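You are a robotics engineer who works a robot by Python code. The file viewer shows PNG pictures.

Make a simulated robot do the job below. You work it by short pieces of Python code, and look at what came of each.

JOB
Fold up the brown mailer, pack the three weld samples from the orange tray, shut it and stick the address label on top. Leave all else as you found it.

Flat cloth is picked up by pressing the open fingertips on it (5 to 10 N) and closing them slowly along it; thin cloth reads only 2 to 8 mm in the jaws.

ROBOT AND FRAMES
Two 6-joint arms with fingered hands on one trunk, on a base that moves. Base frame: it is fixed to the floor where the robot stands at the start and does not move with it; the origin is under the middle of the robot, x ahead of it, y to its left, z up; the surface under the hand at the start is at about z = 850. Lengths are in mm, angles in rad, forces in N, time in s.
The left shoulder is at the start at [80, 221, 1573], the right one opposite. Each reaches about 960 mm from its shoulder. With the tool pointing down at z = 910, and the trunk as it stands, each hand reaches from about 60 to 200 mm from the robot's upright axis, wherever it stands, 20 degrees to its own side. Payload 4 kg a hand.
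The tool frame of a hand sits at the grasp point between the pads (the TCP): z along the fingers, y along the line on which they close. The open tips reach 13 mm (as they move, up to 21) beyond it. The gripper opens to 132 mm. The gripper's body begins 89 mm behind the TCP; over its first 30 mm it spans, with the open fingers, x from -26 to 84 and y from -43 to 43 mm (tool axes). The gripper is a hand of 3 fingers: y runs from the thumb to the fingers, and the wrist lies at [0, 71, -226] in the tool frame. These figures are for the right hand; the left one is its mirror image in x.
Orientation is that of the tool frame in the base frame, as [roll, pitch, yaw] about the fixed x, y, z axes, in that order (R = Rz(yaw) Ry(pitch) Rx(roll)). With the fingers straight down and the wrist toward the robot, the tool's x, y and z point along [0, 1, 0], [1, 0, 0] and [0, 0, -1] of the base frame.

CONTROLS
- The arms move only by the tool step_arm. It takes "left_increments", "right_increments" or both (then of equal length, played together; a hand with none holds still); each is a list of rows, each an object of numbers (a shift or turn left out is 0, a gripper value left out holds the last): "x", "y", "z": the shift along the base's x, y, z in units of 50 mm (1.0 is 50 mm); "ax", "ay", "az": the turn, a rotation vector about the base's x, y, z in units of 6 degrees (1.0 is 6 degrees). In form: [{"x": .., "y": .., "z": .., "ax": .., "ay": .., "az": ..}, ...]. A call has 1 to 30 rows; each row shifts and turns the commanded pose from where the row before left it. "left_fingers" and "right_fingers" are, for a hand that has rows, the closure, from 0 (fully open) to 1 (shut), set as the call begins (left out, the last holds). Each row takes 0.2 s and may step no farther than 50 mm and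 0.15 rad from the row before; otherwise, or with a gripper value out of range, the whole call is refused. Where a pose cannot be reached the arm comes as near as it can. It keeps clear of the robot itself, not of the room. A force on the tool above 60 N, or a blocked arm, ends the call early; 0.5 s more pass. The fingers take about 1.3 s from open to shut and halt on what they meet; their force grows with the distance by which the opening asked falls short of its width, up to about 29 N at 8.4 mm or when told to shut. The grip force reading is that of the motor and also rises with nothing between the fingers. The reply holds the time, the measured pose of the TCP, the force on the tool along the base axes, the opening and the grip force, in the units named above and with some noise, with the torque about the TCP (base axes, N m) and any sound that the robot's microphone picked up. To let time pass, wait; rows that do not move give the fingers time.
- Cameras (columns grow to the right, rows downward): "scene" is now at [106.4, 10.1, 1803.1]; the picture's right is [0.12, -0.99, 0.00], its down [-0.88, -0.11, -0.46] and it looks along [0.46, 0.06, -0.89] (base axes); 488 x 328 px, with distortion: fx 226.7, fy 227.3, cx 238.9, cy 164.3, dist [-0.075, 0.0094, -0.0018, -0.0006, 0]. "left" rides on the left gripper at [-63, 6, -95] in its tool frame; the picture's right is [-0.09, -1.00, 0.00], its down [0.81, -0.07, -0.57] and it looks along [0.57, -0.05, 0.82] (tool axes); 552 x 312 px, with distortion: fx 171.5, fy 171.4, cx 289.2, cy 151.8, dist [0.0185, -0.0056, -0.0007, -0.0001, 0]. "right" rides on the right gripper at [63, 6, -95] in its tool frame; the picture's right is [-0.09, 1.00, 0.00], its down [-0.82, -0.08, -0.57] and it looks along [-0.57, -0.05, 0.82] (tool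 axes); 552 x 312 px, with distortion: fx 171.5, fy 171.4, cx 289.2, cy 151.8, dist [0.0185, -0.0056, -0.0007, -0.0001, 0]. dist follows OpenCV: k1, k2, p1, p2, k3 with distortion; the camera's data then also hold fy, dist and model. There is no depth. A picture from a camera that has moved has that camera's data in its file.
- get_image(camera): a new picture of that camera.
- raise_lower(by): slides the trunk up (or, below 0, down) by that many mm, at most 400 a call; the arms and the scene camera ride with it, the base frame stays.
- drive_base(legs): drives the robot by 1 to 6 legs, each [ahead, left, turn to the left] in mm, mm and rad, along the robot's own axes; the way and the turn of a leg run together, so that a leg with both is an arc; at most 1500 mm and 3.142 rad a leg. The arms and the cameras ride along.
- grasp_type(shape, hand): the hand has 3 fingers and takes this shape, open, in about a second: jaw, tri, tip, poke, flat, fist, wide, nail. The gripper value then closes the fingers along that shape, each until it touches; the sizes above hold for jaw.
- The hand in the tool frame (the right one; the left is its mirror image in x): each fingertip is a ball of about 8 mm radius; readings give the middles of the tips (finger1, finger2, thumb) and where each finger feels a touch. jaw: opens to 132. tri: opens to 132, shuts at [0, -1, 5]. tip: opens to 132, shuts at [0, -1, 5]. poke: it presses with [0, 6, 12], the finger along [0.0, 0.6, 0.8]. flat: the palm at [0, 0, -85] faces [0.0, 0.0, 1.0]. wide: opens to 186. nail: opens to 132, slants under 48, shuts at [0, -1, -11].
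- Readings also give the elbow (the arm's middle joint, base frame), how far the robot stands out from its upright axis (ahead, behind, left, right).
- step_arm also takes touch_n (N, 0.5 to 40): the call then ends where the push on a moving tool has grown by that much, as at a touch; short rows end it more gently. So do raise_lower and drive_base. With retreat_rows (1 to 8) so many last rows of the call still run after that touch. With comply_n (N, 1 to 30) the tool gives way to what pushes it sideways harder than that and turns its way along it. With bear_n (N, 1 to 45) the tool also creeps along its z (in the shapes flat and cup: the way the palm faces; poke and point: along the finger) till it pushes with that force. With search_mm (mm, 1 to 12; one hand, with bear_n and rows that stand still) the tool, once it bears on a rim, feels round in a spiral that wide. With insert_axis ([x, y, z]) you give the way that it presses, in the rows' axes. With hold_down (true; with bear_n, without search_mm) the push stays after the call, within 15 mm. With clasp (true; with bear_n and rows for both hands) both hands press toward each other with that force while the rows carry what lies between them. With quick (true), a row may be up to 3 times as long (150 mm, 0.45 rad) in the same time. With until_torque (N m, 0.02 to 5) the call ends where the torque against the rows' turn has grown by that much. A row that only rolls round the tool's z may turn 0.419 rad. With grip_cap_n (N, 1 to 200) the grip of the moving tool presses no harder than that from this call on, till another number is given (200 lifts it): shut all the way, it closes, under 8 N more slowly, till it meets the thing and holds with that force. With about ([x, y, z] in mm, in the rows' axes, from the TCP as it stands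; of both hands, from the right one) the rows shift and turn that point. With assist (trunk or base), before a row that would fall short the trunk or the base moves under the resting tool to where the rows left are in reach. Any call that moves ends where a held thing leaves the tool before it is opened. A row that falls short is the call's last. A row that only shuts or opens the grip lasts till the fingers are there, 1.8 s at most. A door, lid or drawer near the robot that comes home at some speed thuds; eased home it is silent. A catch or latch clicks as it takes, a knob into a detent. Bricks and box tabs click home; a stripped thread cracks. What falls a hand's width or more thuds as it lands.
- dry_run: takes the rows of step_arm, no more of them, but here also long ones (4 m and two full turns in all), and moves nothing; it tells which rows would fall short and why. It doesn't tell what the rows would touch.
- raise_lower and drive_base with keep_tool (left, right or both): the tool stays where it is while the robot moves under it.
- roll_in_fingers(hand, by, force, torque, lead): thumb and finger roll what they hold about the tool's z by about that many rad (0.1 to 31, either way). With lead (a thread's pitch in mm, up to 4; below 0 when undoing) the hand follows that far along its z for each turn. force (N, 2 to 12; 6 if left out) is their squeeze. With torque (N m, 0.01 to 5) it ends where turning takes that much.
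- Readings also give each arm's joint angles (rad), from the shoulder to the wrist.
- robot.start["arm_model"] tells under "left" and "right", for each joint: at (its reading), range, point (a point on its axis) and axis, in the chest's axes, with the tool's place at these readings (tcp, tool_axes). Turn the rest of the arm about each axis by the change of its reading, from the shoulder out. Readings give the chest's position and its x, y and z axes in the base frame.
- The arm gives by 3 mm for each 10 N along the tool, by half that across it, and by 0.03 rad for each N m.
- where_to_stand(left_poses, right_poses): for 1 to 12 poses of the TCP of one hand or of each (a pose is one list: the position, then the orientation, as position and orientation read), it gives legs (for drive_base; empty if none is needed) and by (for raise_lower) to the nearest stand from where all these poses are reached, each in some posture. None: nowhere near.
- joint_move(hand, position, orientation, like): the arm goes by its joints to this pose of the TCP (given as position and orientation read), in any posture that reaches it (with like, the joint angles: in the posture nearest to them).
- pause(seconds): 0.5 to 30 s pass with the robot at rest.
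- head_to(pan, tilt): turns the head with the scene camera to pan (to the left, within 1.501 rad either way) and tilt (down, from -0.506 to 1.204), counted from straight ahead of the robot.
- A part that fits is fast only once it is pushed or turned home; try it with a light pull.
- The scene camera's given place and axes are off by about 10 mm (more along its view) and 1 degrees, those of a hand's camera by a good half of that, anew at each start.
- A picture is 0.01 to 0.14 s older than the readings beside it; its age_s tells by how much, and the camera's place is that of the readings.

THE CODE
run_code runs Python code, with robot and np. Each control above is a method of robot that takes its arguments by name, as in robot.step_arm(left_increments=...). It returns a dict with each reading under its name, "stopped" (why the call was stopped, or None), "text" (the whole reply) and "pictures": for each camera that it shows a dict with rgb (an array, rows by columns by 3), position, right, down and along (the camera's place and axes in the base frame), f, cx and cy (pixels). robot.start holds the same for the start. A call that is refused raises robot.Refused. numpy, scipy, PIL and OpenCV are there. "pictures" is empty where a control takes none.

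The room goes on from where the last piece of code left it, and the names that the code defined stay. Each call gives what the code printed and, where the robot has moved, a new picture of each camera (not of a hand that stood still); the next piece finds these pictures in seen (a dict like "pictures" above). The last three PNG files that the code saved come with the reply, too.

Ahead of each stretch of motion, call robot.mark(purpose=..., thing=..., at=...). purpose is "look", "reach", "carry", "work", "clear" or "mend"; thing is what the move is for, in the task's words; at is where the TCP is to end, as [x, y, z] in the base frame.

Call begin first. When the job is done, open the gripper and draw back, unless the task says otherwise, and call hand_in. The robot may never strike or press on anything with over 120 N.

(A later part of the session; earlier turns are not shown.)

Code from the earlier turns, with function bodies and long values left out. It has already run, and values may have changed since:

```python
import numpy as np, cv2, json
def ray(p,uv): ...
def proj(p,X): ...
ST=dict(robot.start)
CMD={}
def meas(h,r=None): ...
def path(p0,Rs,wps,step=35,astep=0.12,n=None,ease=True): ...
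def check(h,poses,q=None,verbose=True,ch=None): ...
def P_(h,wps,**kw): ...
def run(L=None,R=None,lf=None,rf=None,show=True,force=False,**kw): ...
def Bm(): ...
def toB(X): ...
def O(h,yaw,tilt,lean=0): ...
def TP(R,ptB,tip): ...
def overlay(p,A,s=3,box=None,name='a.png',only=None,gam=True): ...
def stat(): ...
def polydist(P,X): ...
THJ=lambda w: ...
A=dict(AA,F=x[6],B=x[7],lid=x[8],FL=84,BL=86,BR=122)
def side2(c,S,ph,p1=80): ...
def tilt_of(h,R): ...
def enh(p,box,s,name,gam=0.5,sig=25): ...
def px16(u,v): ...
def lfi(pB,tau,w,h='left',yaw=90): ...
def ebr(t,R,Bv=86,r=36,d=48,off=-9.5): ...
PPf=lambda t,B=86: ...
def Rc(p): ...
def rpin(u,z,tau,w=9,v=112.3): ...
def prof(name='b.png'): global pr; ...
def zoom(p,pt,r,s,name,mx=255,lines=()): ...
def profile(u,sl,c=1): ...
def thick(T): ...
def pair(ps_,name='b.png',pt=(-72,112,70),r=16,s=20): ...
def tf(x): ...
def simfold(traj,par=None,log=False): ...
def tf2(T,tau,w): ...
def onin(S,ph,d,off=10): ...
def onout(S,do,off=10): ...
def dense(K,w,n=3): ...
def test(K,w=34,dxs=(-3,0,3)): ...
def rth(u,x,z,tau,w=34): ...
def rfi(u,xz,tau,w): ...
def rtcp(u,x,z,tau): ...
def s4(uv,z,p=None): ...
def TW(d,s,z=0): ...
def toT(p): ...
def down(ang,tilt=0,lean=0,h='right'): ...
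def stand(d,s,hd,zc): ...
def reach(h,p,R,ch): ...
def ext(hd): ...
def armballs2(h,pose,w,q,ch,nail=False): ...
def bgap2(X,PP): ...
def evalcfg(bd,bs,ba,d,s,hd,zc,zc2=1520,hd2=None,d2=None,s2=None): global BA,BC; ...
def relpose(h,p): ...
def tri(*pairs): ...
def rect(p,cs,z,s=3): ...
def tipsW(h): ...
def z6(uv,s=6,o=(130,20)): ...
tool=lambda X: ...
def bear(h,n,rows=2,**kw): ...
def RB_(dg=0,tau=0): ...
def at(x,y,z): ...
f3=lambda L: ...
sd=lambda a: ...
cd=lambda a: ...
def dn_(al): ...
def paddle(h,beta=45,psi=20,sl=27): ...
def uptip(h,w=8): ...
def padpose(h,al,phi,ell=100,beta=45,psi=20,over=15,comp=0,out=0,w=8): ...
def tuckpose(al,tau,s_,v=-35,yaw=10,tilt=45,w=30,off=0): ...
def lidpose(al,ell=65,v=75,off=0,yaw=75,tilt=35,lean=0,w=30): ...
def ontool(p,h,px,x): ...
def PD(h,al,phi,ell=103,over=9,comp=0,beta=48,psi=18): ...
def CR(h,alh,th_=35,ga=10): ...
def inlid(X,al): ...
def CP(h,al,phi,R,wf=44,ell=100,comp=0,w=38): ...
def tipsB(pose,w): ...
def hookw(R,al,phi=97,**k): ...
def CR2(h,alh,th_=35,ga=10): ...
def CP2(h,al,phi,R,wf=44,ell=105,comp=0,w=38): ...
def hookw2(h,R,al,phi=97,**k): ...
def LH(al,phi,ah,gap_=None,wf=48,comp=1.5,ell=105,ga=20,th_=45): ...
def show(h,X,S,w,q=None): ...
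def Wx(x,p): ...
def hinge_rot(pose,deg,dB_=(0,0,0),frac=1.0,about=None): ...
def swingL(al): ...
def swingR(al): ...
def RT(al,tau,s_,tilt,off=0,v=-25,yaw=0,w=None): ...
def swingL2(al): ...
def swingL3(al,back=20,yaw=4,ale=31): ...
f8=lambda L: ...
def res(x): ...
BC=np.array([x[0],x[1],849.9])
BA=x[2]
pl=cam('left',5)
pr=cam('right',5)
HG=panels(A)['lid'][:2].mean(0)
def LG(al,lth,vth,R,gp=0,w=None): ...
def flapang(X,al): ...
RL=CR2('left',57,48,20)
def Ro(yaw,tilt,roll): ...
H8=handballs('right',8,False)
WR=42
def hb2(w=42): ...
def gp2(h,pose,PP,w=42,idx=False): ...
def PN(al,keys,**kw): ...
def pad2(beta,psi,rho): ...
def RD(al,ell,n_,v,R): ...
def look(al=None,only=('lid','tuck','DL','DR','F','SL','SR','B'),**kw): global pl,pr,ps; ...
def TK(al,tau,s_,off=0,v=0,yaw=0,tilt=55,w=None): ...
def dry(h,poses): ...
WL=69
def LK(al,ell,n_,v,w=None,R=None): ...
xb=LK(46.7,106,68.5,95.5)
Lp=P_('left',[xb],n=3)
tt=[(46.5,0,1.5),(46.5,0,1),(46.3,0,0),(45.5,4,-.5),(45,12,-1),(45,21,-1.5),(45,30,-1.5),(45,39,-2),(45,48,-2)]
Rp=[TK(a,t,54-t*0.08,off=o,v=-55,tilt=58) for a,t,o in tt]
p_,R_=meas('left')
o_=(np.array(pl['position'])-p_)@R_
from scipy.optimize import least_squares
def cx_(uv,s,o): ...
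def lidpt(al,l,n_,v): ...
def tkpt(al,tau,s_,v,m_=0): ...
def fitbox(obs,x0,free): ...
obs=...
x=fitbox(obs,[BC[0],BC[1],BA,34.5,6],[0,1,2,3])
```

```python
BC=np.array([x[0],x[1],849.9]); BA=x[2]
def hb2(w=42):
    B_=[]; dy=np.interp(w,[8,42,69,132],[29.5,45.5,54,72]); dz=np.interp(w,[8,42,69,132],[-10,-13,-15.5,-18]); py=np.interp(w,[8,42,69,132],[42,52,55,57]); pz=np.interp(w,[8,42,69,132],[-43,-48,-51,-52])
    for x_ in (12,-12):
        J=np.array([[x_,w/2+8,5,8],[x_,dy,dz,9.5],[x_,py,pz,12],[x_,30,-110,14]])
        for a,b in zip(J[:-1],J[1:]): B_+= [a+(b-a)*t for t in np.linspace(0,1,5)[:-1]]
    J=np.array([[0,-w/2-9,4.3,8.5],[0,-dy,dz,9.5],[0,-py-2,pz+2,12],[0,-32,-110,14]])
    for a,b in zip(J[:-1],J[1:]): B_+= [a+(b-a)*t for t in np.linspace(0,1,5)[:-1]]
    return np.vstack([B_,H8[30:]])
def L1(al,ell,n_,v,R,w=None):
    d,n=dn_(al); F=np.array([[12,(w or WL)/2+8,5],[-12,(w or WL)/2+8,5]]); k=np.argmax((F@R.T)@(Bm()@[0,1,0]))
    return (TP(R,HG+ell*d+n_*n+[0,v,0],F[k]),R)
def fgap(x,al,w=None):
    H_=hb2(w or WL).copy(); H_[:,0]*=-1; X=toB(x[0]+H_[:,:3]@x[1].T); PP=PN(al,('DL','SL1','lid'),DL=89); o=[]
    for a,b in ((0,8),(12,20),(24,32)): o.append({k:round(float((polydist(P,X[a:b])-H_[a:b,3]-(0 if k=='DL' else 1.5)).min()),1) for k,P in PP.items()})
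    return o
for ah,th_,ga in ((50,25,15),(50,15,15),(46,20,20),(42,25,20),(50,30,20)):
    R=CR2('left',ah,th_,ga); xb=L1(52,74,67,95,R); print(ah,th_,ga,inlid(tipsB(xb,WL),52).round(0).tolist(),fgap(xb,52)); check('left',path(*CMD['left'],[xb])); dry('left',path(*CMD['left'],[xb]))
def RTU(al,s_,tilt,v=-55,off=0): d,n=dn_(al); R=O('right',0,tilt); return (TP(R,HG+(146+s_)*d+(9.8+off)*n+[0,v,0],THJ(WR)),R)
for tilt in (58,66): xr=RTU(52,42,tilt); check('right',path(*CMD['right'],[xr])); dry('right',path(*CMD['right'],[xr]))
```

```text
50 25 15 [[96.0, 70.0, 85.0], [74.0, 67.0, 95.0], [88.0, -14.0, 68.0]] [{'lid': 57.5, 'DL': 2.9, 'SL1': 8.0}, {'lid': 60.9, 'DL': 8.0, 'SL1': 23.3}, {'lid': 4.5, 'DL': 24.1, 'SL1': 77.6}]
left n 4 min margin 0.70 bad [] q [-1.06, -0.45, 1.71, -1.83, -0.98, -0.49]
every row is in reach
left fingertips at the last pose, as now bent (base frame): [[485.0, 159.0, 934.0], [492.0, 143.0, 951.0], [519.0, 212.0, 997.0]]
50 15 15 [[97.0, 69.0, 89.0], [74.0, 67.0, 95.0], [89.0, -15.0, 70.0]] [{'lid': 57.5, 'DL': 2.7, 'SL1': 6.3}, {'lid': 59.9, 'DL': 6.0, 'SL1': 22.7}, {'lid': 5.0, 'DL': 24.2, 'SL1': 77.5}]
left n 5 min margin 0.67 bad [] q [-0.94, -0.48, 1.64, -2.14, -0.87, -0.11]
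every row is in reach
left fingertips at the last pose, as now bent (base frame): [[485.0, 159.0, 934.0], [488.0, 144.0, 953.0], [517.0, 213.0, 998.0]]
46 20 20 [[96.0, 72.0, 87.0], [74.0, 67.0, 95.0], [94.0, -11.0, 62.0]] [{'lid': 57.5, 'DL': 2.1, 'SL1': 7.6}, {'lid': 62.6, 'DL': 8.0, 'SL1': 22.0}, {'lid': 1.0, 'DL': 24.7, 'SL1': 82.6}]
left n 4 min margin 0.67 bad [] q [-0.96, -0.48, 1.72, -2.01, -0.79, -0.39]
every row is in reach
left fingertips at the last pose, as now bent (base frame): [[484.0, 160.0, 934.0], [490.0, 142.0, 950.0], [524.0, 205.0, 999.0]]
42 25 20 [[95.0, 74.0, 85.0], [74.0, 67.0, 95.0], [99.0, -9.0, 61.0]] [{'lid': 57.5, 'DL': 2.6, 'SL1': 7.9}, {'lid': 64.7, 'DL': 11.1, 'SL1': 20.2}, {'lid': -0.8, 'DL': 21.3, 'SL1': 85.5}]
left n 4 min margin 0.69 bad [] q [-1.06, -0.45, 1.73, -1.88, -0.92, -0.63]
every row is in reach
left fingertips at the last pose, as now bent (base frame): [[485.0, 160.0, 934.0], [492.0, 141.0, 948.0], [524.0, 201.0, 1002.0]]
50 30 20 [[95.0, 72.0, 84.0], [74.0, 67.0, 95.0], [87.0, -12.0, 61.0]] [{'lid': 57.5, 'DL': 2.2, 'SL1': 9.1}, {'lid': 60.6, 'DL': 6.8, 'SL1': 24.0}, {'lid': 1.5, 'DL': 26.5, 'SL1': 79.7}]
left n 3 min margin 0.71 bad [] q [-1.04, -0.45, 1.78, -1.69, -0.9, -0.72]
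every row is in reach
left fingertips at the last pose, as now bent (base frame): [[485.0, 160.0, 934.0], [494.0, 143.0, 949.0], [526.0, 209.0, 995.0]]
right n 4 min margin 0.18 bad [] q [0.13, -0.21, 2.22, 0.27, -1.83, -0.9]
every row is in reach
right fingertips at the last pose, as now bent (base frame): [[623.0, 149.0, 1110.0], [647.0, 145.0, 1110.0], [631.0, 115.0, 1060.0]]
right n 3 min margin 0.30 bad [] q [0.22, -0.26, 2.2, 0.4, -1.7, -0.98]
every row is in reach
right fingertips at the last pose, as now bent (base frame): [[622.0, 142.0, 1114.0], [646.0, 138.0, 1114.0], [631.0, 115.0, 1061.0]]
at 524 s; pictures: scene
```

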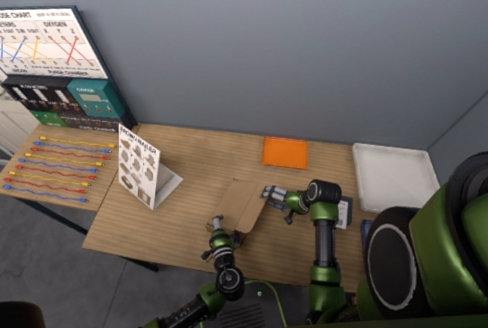

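```python
RL2=CR2('left',54,22,16); xb=L1(52,73,66.5,95,RL2); xa=L1(52,75,67.5,124.5,RL2)
print(inlid(tipsB(xa,WL),52).round(0).tolist(),inlid(tipsB(xb,WL),52).round(0).tolist(),fgap(xb,52))
p0,Rl=CMD['left']; w1=(p0+Bm()@np.array([-.35,.85,.4])*20,Rl)
Lp=P_('left',[w1],n=3); Lp+=path(*w1,[xa],n=5); Lp+=[xa]
p0r=CMD['right']; xr=RTU(52,42,62); Rp=P_('right',[RTU(42,44,60,off=4)],n=4); Rp+=path(*Rp[-1],[RTU(47,43,61),xr],n=5)
sched=[37,41,43,44,44,45,47,49.5,52]
for a,x_,y_ in zip(sched,Lp,Rp): print(a,[min(o.values()) for o in fgap(x_,a)],inlid(tipsB(x_,WL),a).round(0).tolist(),gp2('right',y_,PN(a,('lid','tuck'),tuck=2),idx=True))
check('left',Lp); check('right',Rp)
```

```text
[[97.0, 69.0, 116.0], [75.0, 67.0, 124.0], [84.0, -14.0, 97.0]] [[95.0, 68.0, 86.0], [73.0, 67.0, 95.0], [82.0, -15.0, 68.0]] [{'lid': 57.0, 'DL': 1.9, 'SL1': 7.6}, {'lid': 58.7, 'DL': 4.7, 'SL1': 24.5}, {'lid': 5.5, 'DL': 26.8, 'SL1': 74.1}]
37 [6.8, -3.7, 14.0] [[124.0, 53.0, 103.0], [107.0, 52.0, 120.0], [88.0, -24.0, 84.0]] {'lid': (36.9, 12), 'tuck': (1.8, 0)}
41 [12.4, -1.1, 8.3] [[124.0, 61.0, 109.0], [107.0, 59.0, 126.0], [93.0, -18.0, 89.0]] {'lid': (41.0, 12), 'tuck': (5.6, 0)}
43 [18.3, 4.8, 5.4] [[125.0, 64.0, 115.0], [108.0, 63.0, 132.0], [97.0, -15.0, 95.0]] {'lid': (43.1, 24), 'tuck': (15.9, 0)}
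44 [17.1, 3.0, 6.1] [[120.0, 64.0, 115.0], [102.0, 63.0, 130.0], [94.0, -16.0, 95.0]] {'lid': (38.0, 24), 'tuck': (8.9, 24)}
44 [15.5, 1.9, 8.6] [[117.0, 62.0, 115.0], [97.0, 61.0, 129.0], [91.0, -19.0, 96.0]] {'lid': (35.3, 24), 'tuck': (1.5, 24)}
45 [14.1, 2.1, 9.5] [[112.0, 62.0, 115.0], [92.0, 61.0, 128.0], [88.0, -19.0, 96.0]] {'lid': (34.1, 24), 'tuck': (-2.5, 24)}
47 [12.7, 2.8, 9.0] [[106.0, 63.0, 116.0], [85.0, 63.0, 126.0], [85.0, -19.0, 97.0]] {'lid': (33.7, 24), 'tuck': (-3.3, 24)}
49.5 [10.4, 4.0, 8.1] [[100.0, 65.0, 116.0], [78.0, 64.0, 124.0], [83.0, -18.0, 97.0]] {'lid': (33.3, 24), 'tuck': (-2.5, 24)}
52 [10.4, 6.7, 4.5] [[97.0, 69.0, 116.0], [75.0, 67.0, 124.0], [84.0, -14.0, 97.0]] {'lid': (33.1, 24), 'tuck': (-1.7, 24)}
left n 9 min margin 0.61 bad [] q [-1.03, -0.54, 1.75, -1.88, -0.92, -0.34]
right n 9 min margin 0.24 bad [] q [0.17, -0.24, 2.21, 0.33, -1.77, -0.93]
at 524 s; pictures: none, as the robot has not moved
```

```python
xa=L1(52,75,67.5,127,RL2); w1=(p0+Bm()@np.array([-.33,.87,.36])*23,Rl)
Lp=P_('left',[w1],n=3); Lp+=path(*w1,[xa],n=6)
robot.mark(purpose='mend',thing='lid of the mailer, to prop it for folding the tuck flap',at=xa[0].round().tolist())
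r=run(L=Lp,R=Rp); stat(); look(52,DL=89,tuck=1)
```

```text
t=526.3 stop=None
 l p=[469.0, 187.4, 970.9] F=[-0.2, -0.3, -0.3] T=[0.04, 0.01, -0.03] w=69.9 g=0.1
 r p=[633.8, 125.2, 1088.6] F=[-0.9, 0.1, -0.7] T=[0.03, 0.02, 0.02] w=41.9 g=0.1
  left joints allow a turn about the tool's z of: [0.698, -5.236]
  right joints allow a turn about the tool's z of: [0.524, -1.745]
   left off [ 1.2 -1.1 -0.1] rot [-0.2 -0.1  0.1]
   right off [ 2.1 -2.3 -0.9] rot [-0.1  0.2 -0.1]
left tips [[-24.4, 123.3, 86.2], [-40.7, 117.4, 102.2], [35.3, 97.5, 143.1]] F_B [-0.3  0.2 -0.3] touch None
right tips [[-22.4, -45.5, 261.7], [-22.0, -69.9, 261.6], [-50.6, -57.2, 210.1]] F_B [-0.   0.9 -0.7] touch None
at 526 s; pictures: scene, right, left, a.png, b.png, c.png
```

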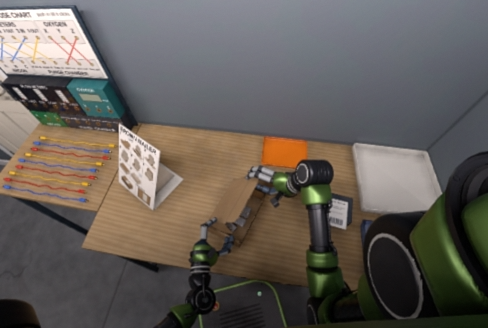

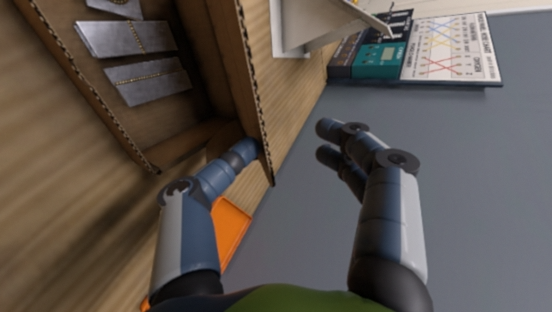

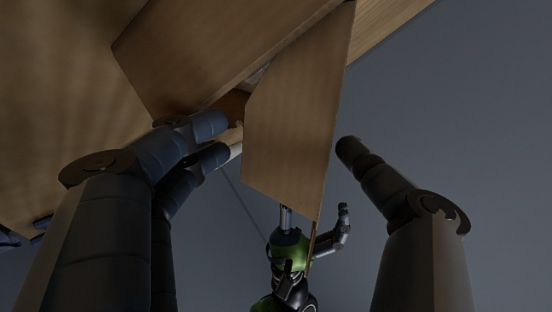

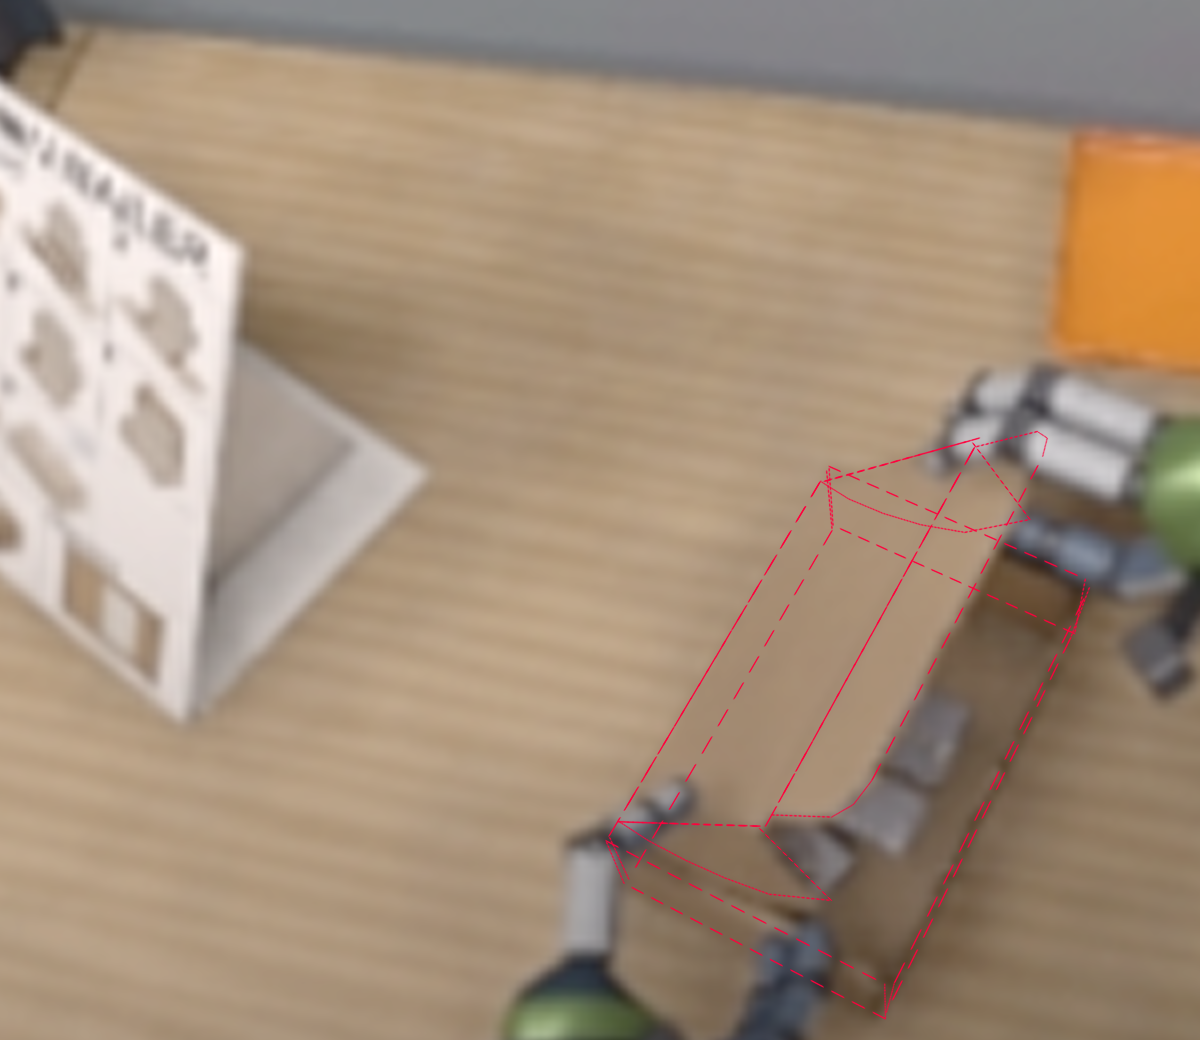

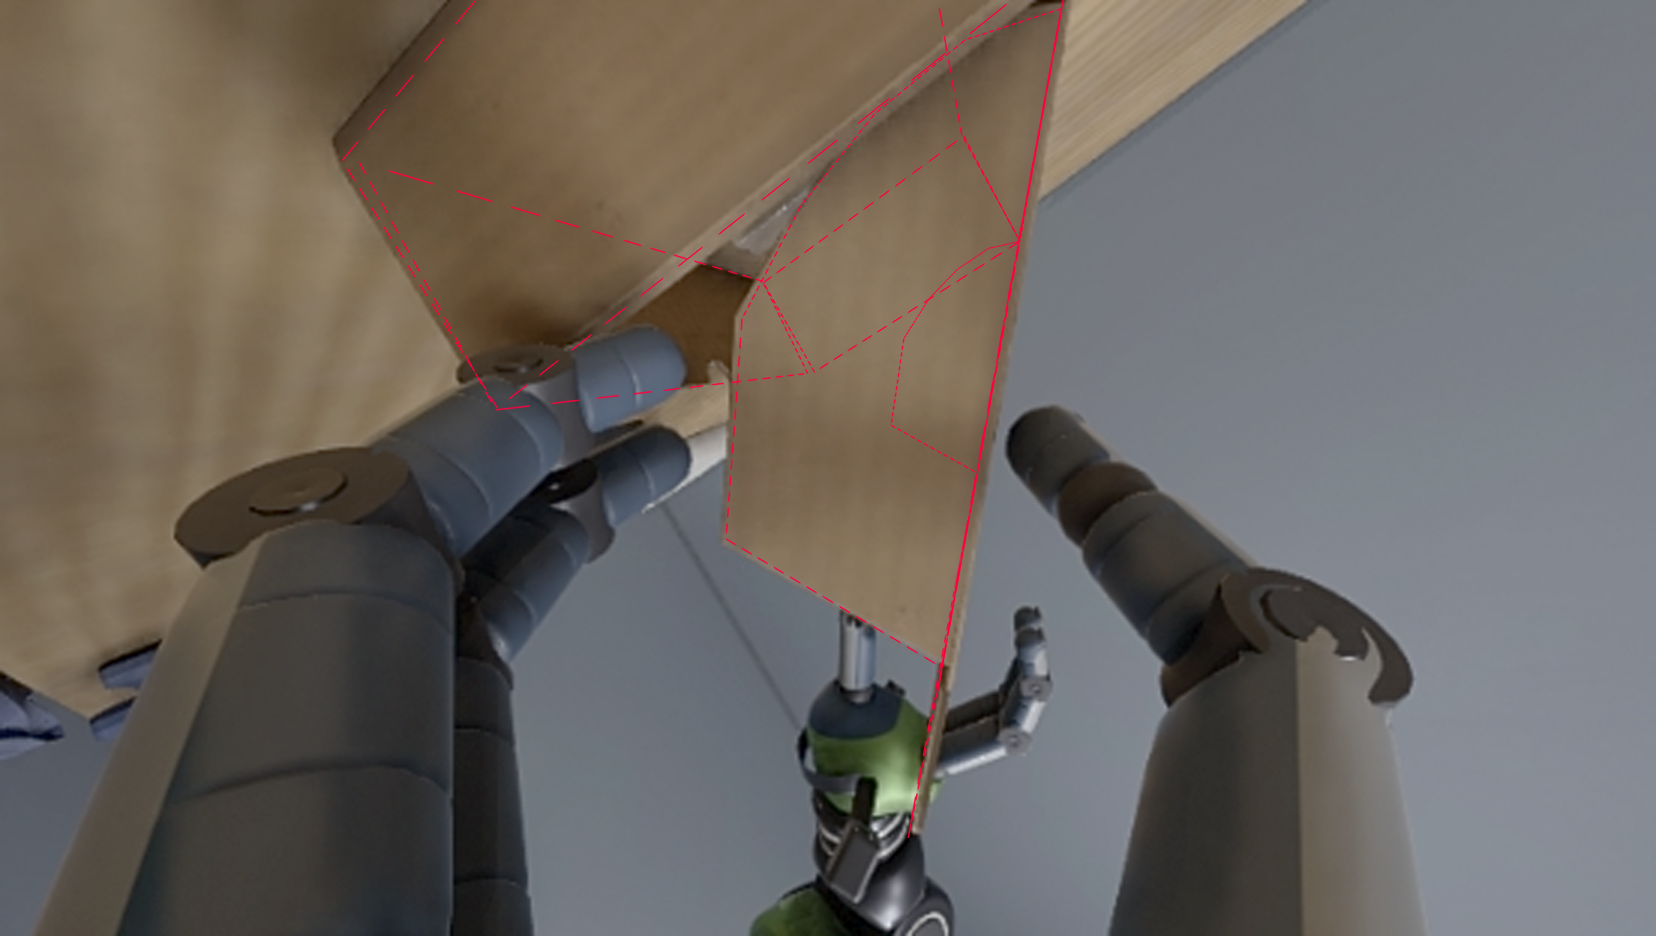

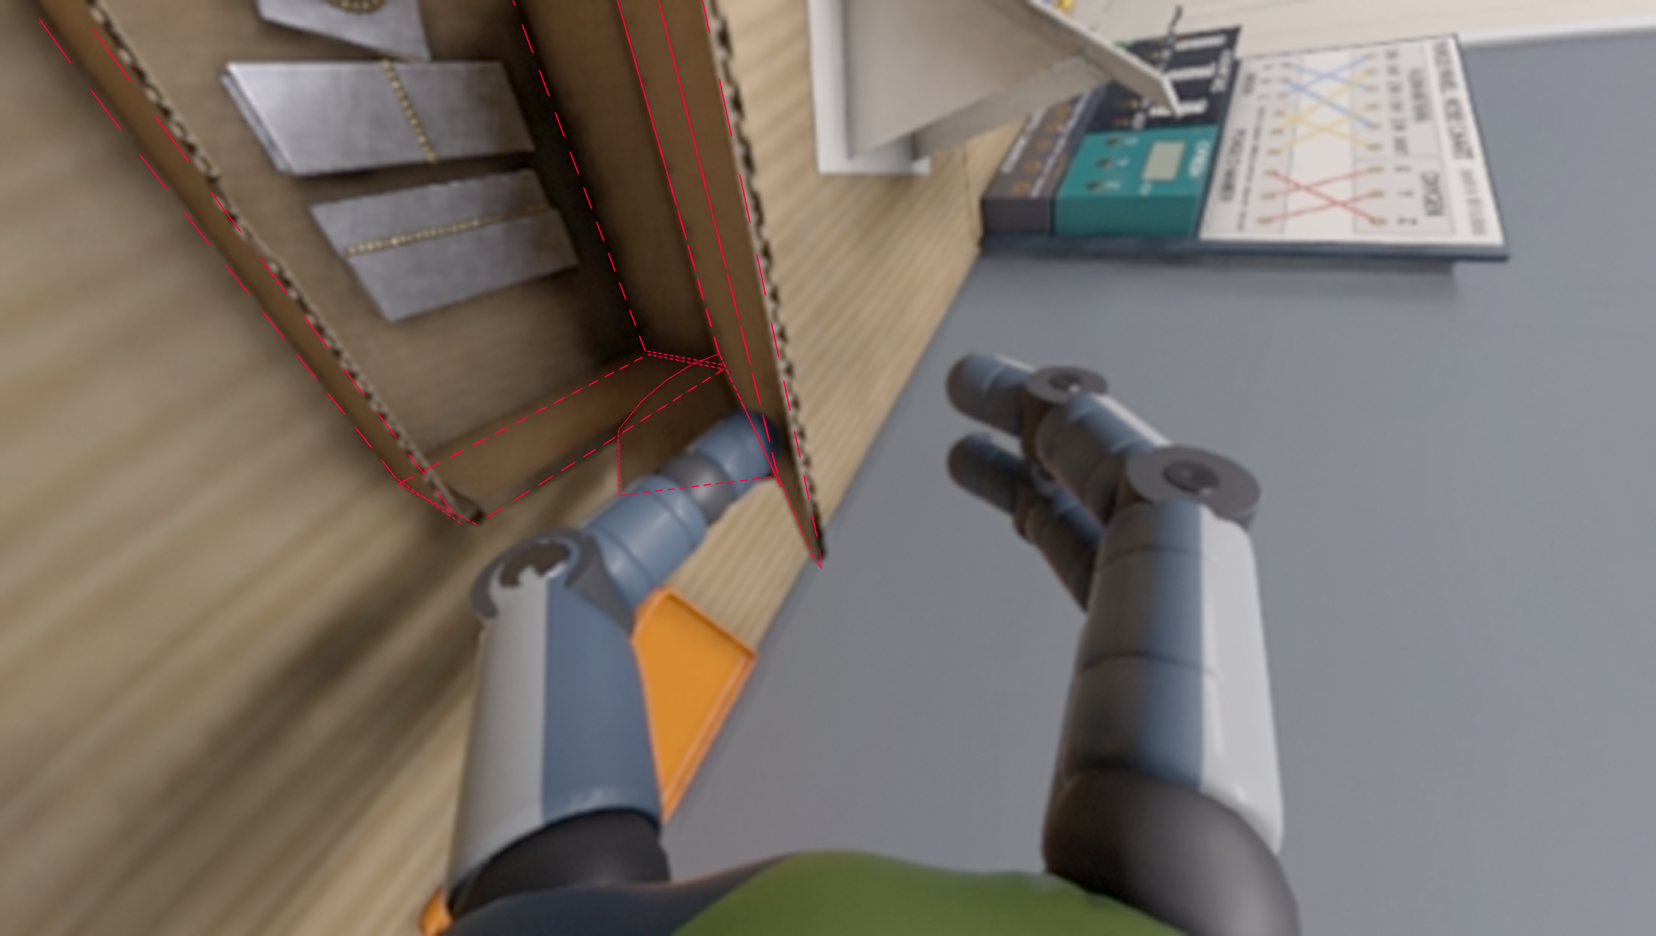

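```python
xb=L1(52,73,67.3,95,RL2)
Lp=P_('left',[xb],n=3)
Rp=P_('right',[TK(52,0,55,off=3,v=-52,tilt=60)],n=4)+[TK(a,t,55,off=o,v=-52,tilt=60) for a,t,o in ((50.5,0,0),(49,2,-1),(48,6,-1.5))]
check('left',Lp); check('right',Rp)
robot.mark(purpose='work',thing='tuck flap of the lid',at=Rp[-1][0].round().tolist())
r=run(L=Lp,R=Rp); stat(); look(48.5,DL=89,tuck=3)
```

```text
left n 3 min margin 0.63 bad [] q [-0.98, -0.47, 1.71, -1.89, -0.86, -0.35]
right n 7 min margin 0.25 bad [] q [0.28, -0.31, 2.17, 0.32, -1.7, -1.07]
t=528.3 stop=None
 l p=[500.0, 186.5, 969.7] F=[0.1, -0.9, -0.8] T=[0.01, -0.05, 0.04] w=70.2 g=0.0
 r p=[623.5, 89.2, 1047.2] F=[0.9, 1.4, 1.1] T=[-0.04, -0.01, -0.03] w=43.0 g=0.1
  left_touch: [[-12.5, 42.4, -7.3], [11.5, 46.9, -19.6], None]
  right_touch: [[12.4, 24.3, 3.5], [-10.5, 23.2, 4.4], None]
  left joints allow a turn about the tool's z of: [0.698, -5.236]
  right joints allow a turn about the tool's z of: [0.524, -0.873]
   left off [0.3 0.7 0.2] rot [-0.2 -0.1  0.2]
   right off [-0.2 -0.2 -0.3] rot [ 0.1  0.1 -0.2]
left tips [[-23.5, 95.4, 85.3], [-37.6, 86.5, 101.0], [38.5, 66.7, 142.0]] F_B [-0.9 -0.2 -0.8] touch [[-22.3, 105.8, 90.6], [-41.0, 109.3, 110.2], None]
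right tips [[-58.9, -39.3, 220.8], [-58.0, -63.8, 220.5], [-88.5, -51.7, 169.1]] F_B [ 1.5 -0.7  1.1] touch [[-62.2, -39.5, 216.6], [-62.1, -62.4, 215.2], None]
at 528 s; pictures: scene, right, left, a.png, b.png, c.png
```

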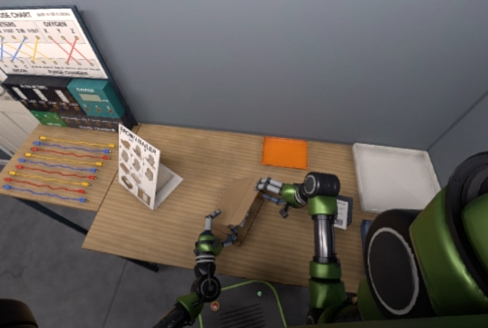

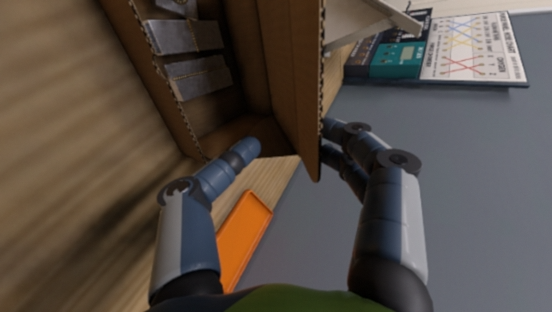

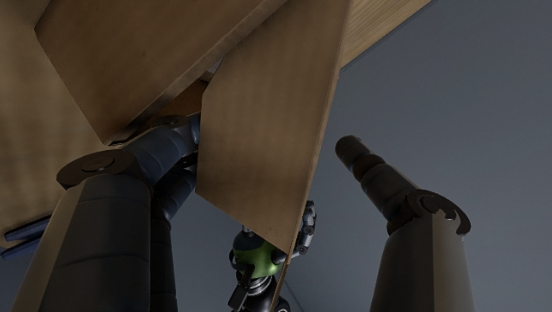

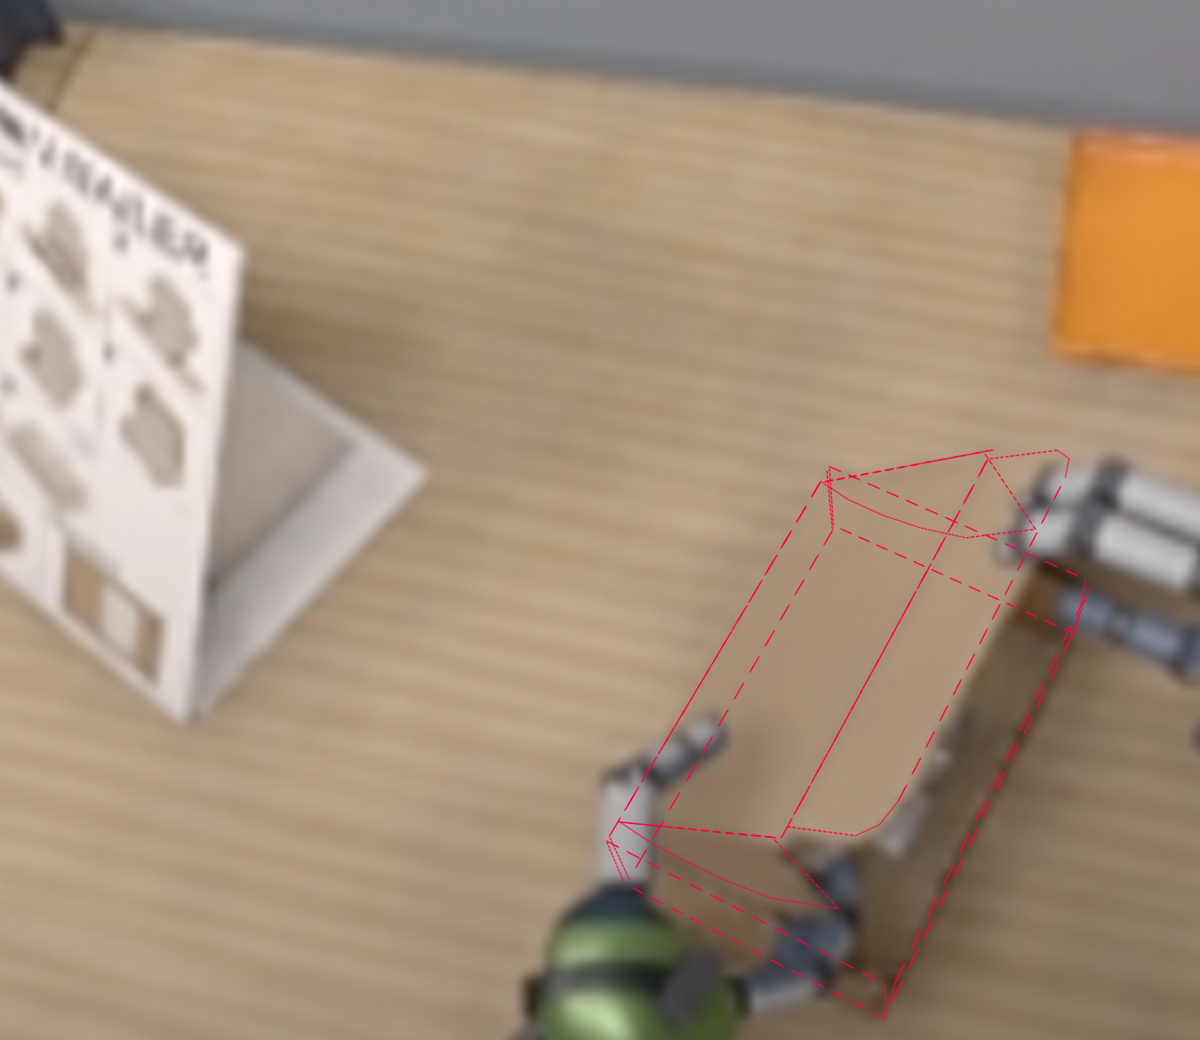

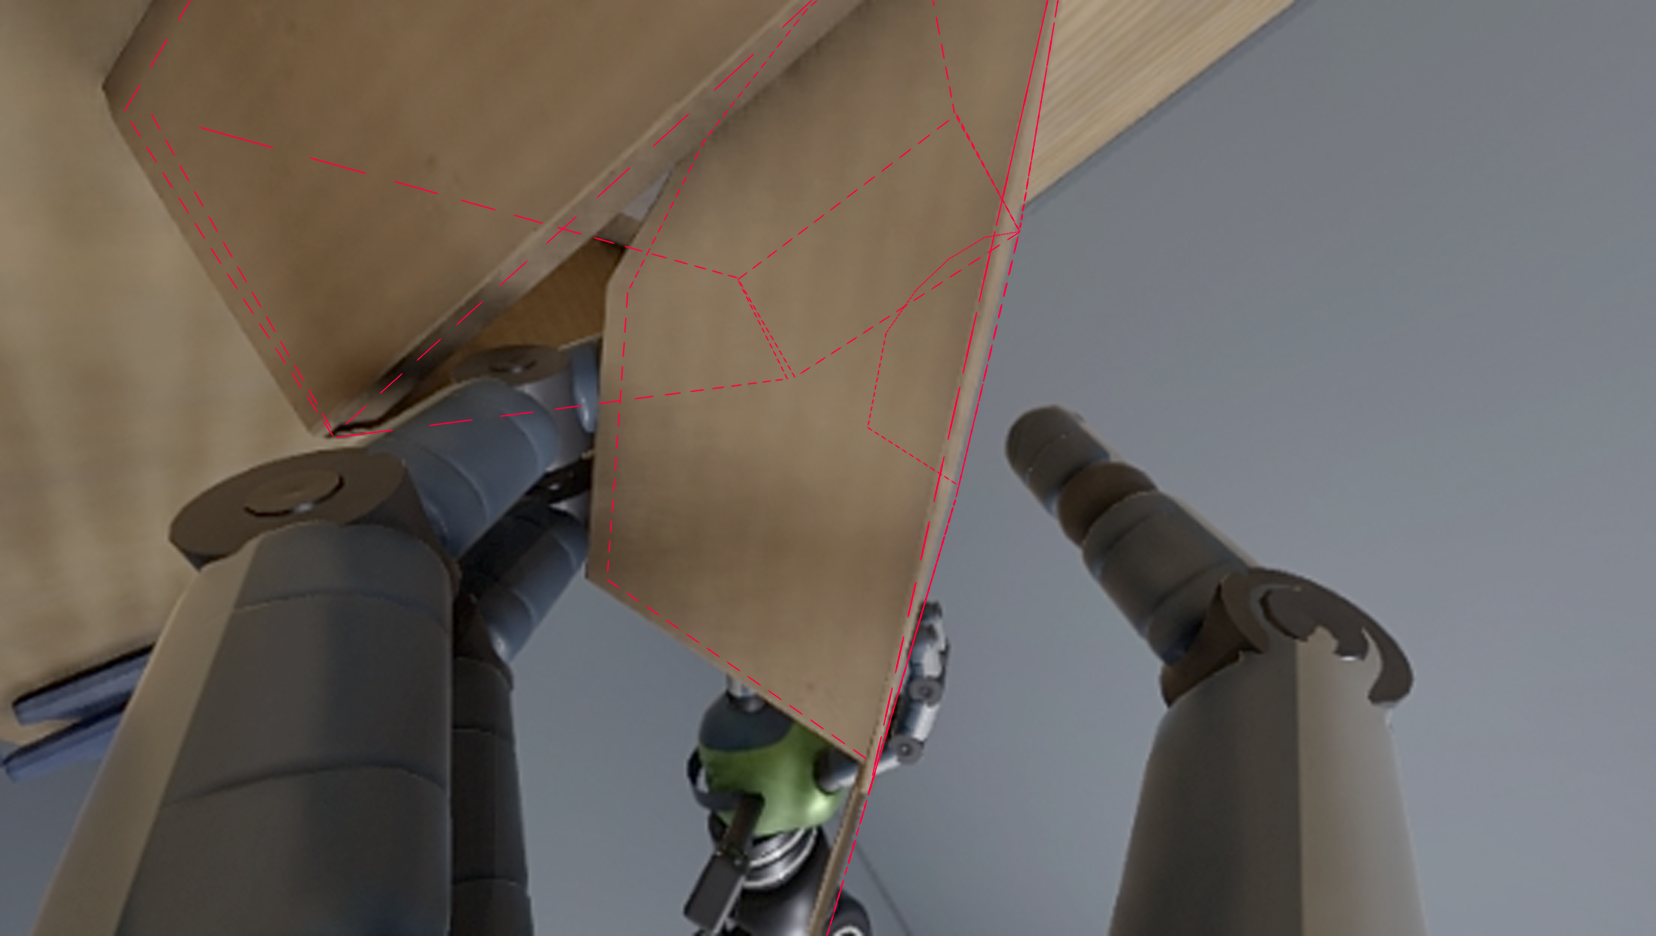

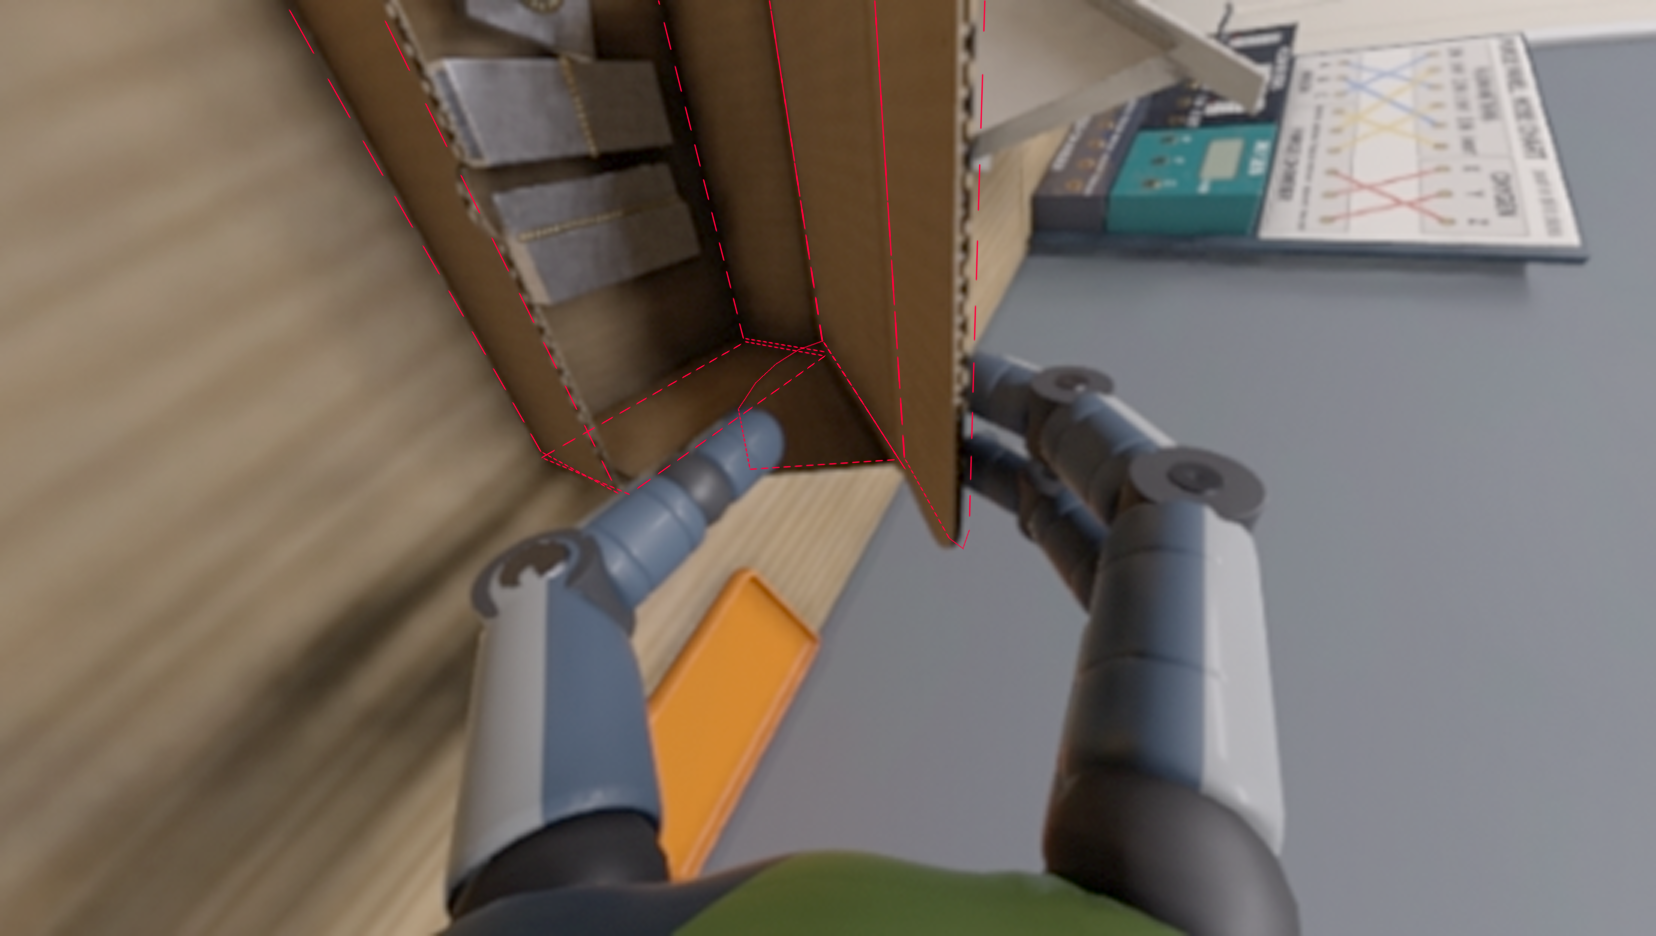

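```python
Rp=[TK(a,t,s_,off=o,v=-52,tilt=60) for a,t,s_,o in ((46.5,7,55,-2),(45.5,11,54.5,-2.5),(45,18,54,-2.5),(45,26,53.5,-2.5),(45,34,53,-2.5),(45,42,52.5,-2.5))]
check('right',Rp); dry('right',Rp)
robot.mark(purpose='work',thing='tuck flap of the lid',at=Rp[-1][0].round().tolist())
r=run(R=Rp); stat(); look(45,DL=89,tuck=41)
```

```text
right n 6 min margin 0.32 bad [] q [0.36, -0.35, 2.08, 0.33, -1.61, -1.19]
every row is in reach
right fingertips at the last pose, as now bent (base frame): [[612.0, 86.0, 1032.0], [636.0, 83.0, 1032.0], [620.0, 54.0, 981.0]]
t=530.2 stop=None
 l p=[500.5, 186.1, 970.0] F=[0.8, -0.8, -5.3] T=[0.11, -0.14, 0.05] w=70.5 g=0.1
 r p=[619.8, 66.3, 1011.0] F=[-1.1, 0.0, 5.6] T=[0.11, -0.05, -0.03] w=43.1 g=0.1
  left_touch: [[-10.6, 42.4, -4.2], None, None]
  right_touch: [[12.1, 24.0, 6.2], [-11.1, 23.0, 5.9], None]
  right joints allow a turn about the tool's z of: [0.698, -0.175]
   right off [-1.1 -1.2  1.7] rot [ 0.2  0.  -0.2]
left tips [[-23.8, 94.3, 84.7], [-37.2, 85.6, 102.3], [38.1, 66.3, 142.5]] F_B [-0.7 -0.9 -5.3] touch [[-23.7, 101.7, 90.6], None, None]
right tips [[-82.1, -38.6, 184.7], [-81.7, -62.6, 183.2], [-111.6, -51.0, 132.8]] F_B [-0.1  1.1  5.6] touch [[-83.3, -39.1, 178.9], [-84.1, -62.3, 178.1], None]
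at 530 s; pictures: scene, right, a.png, b.png, c.png
```

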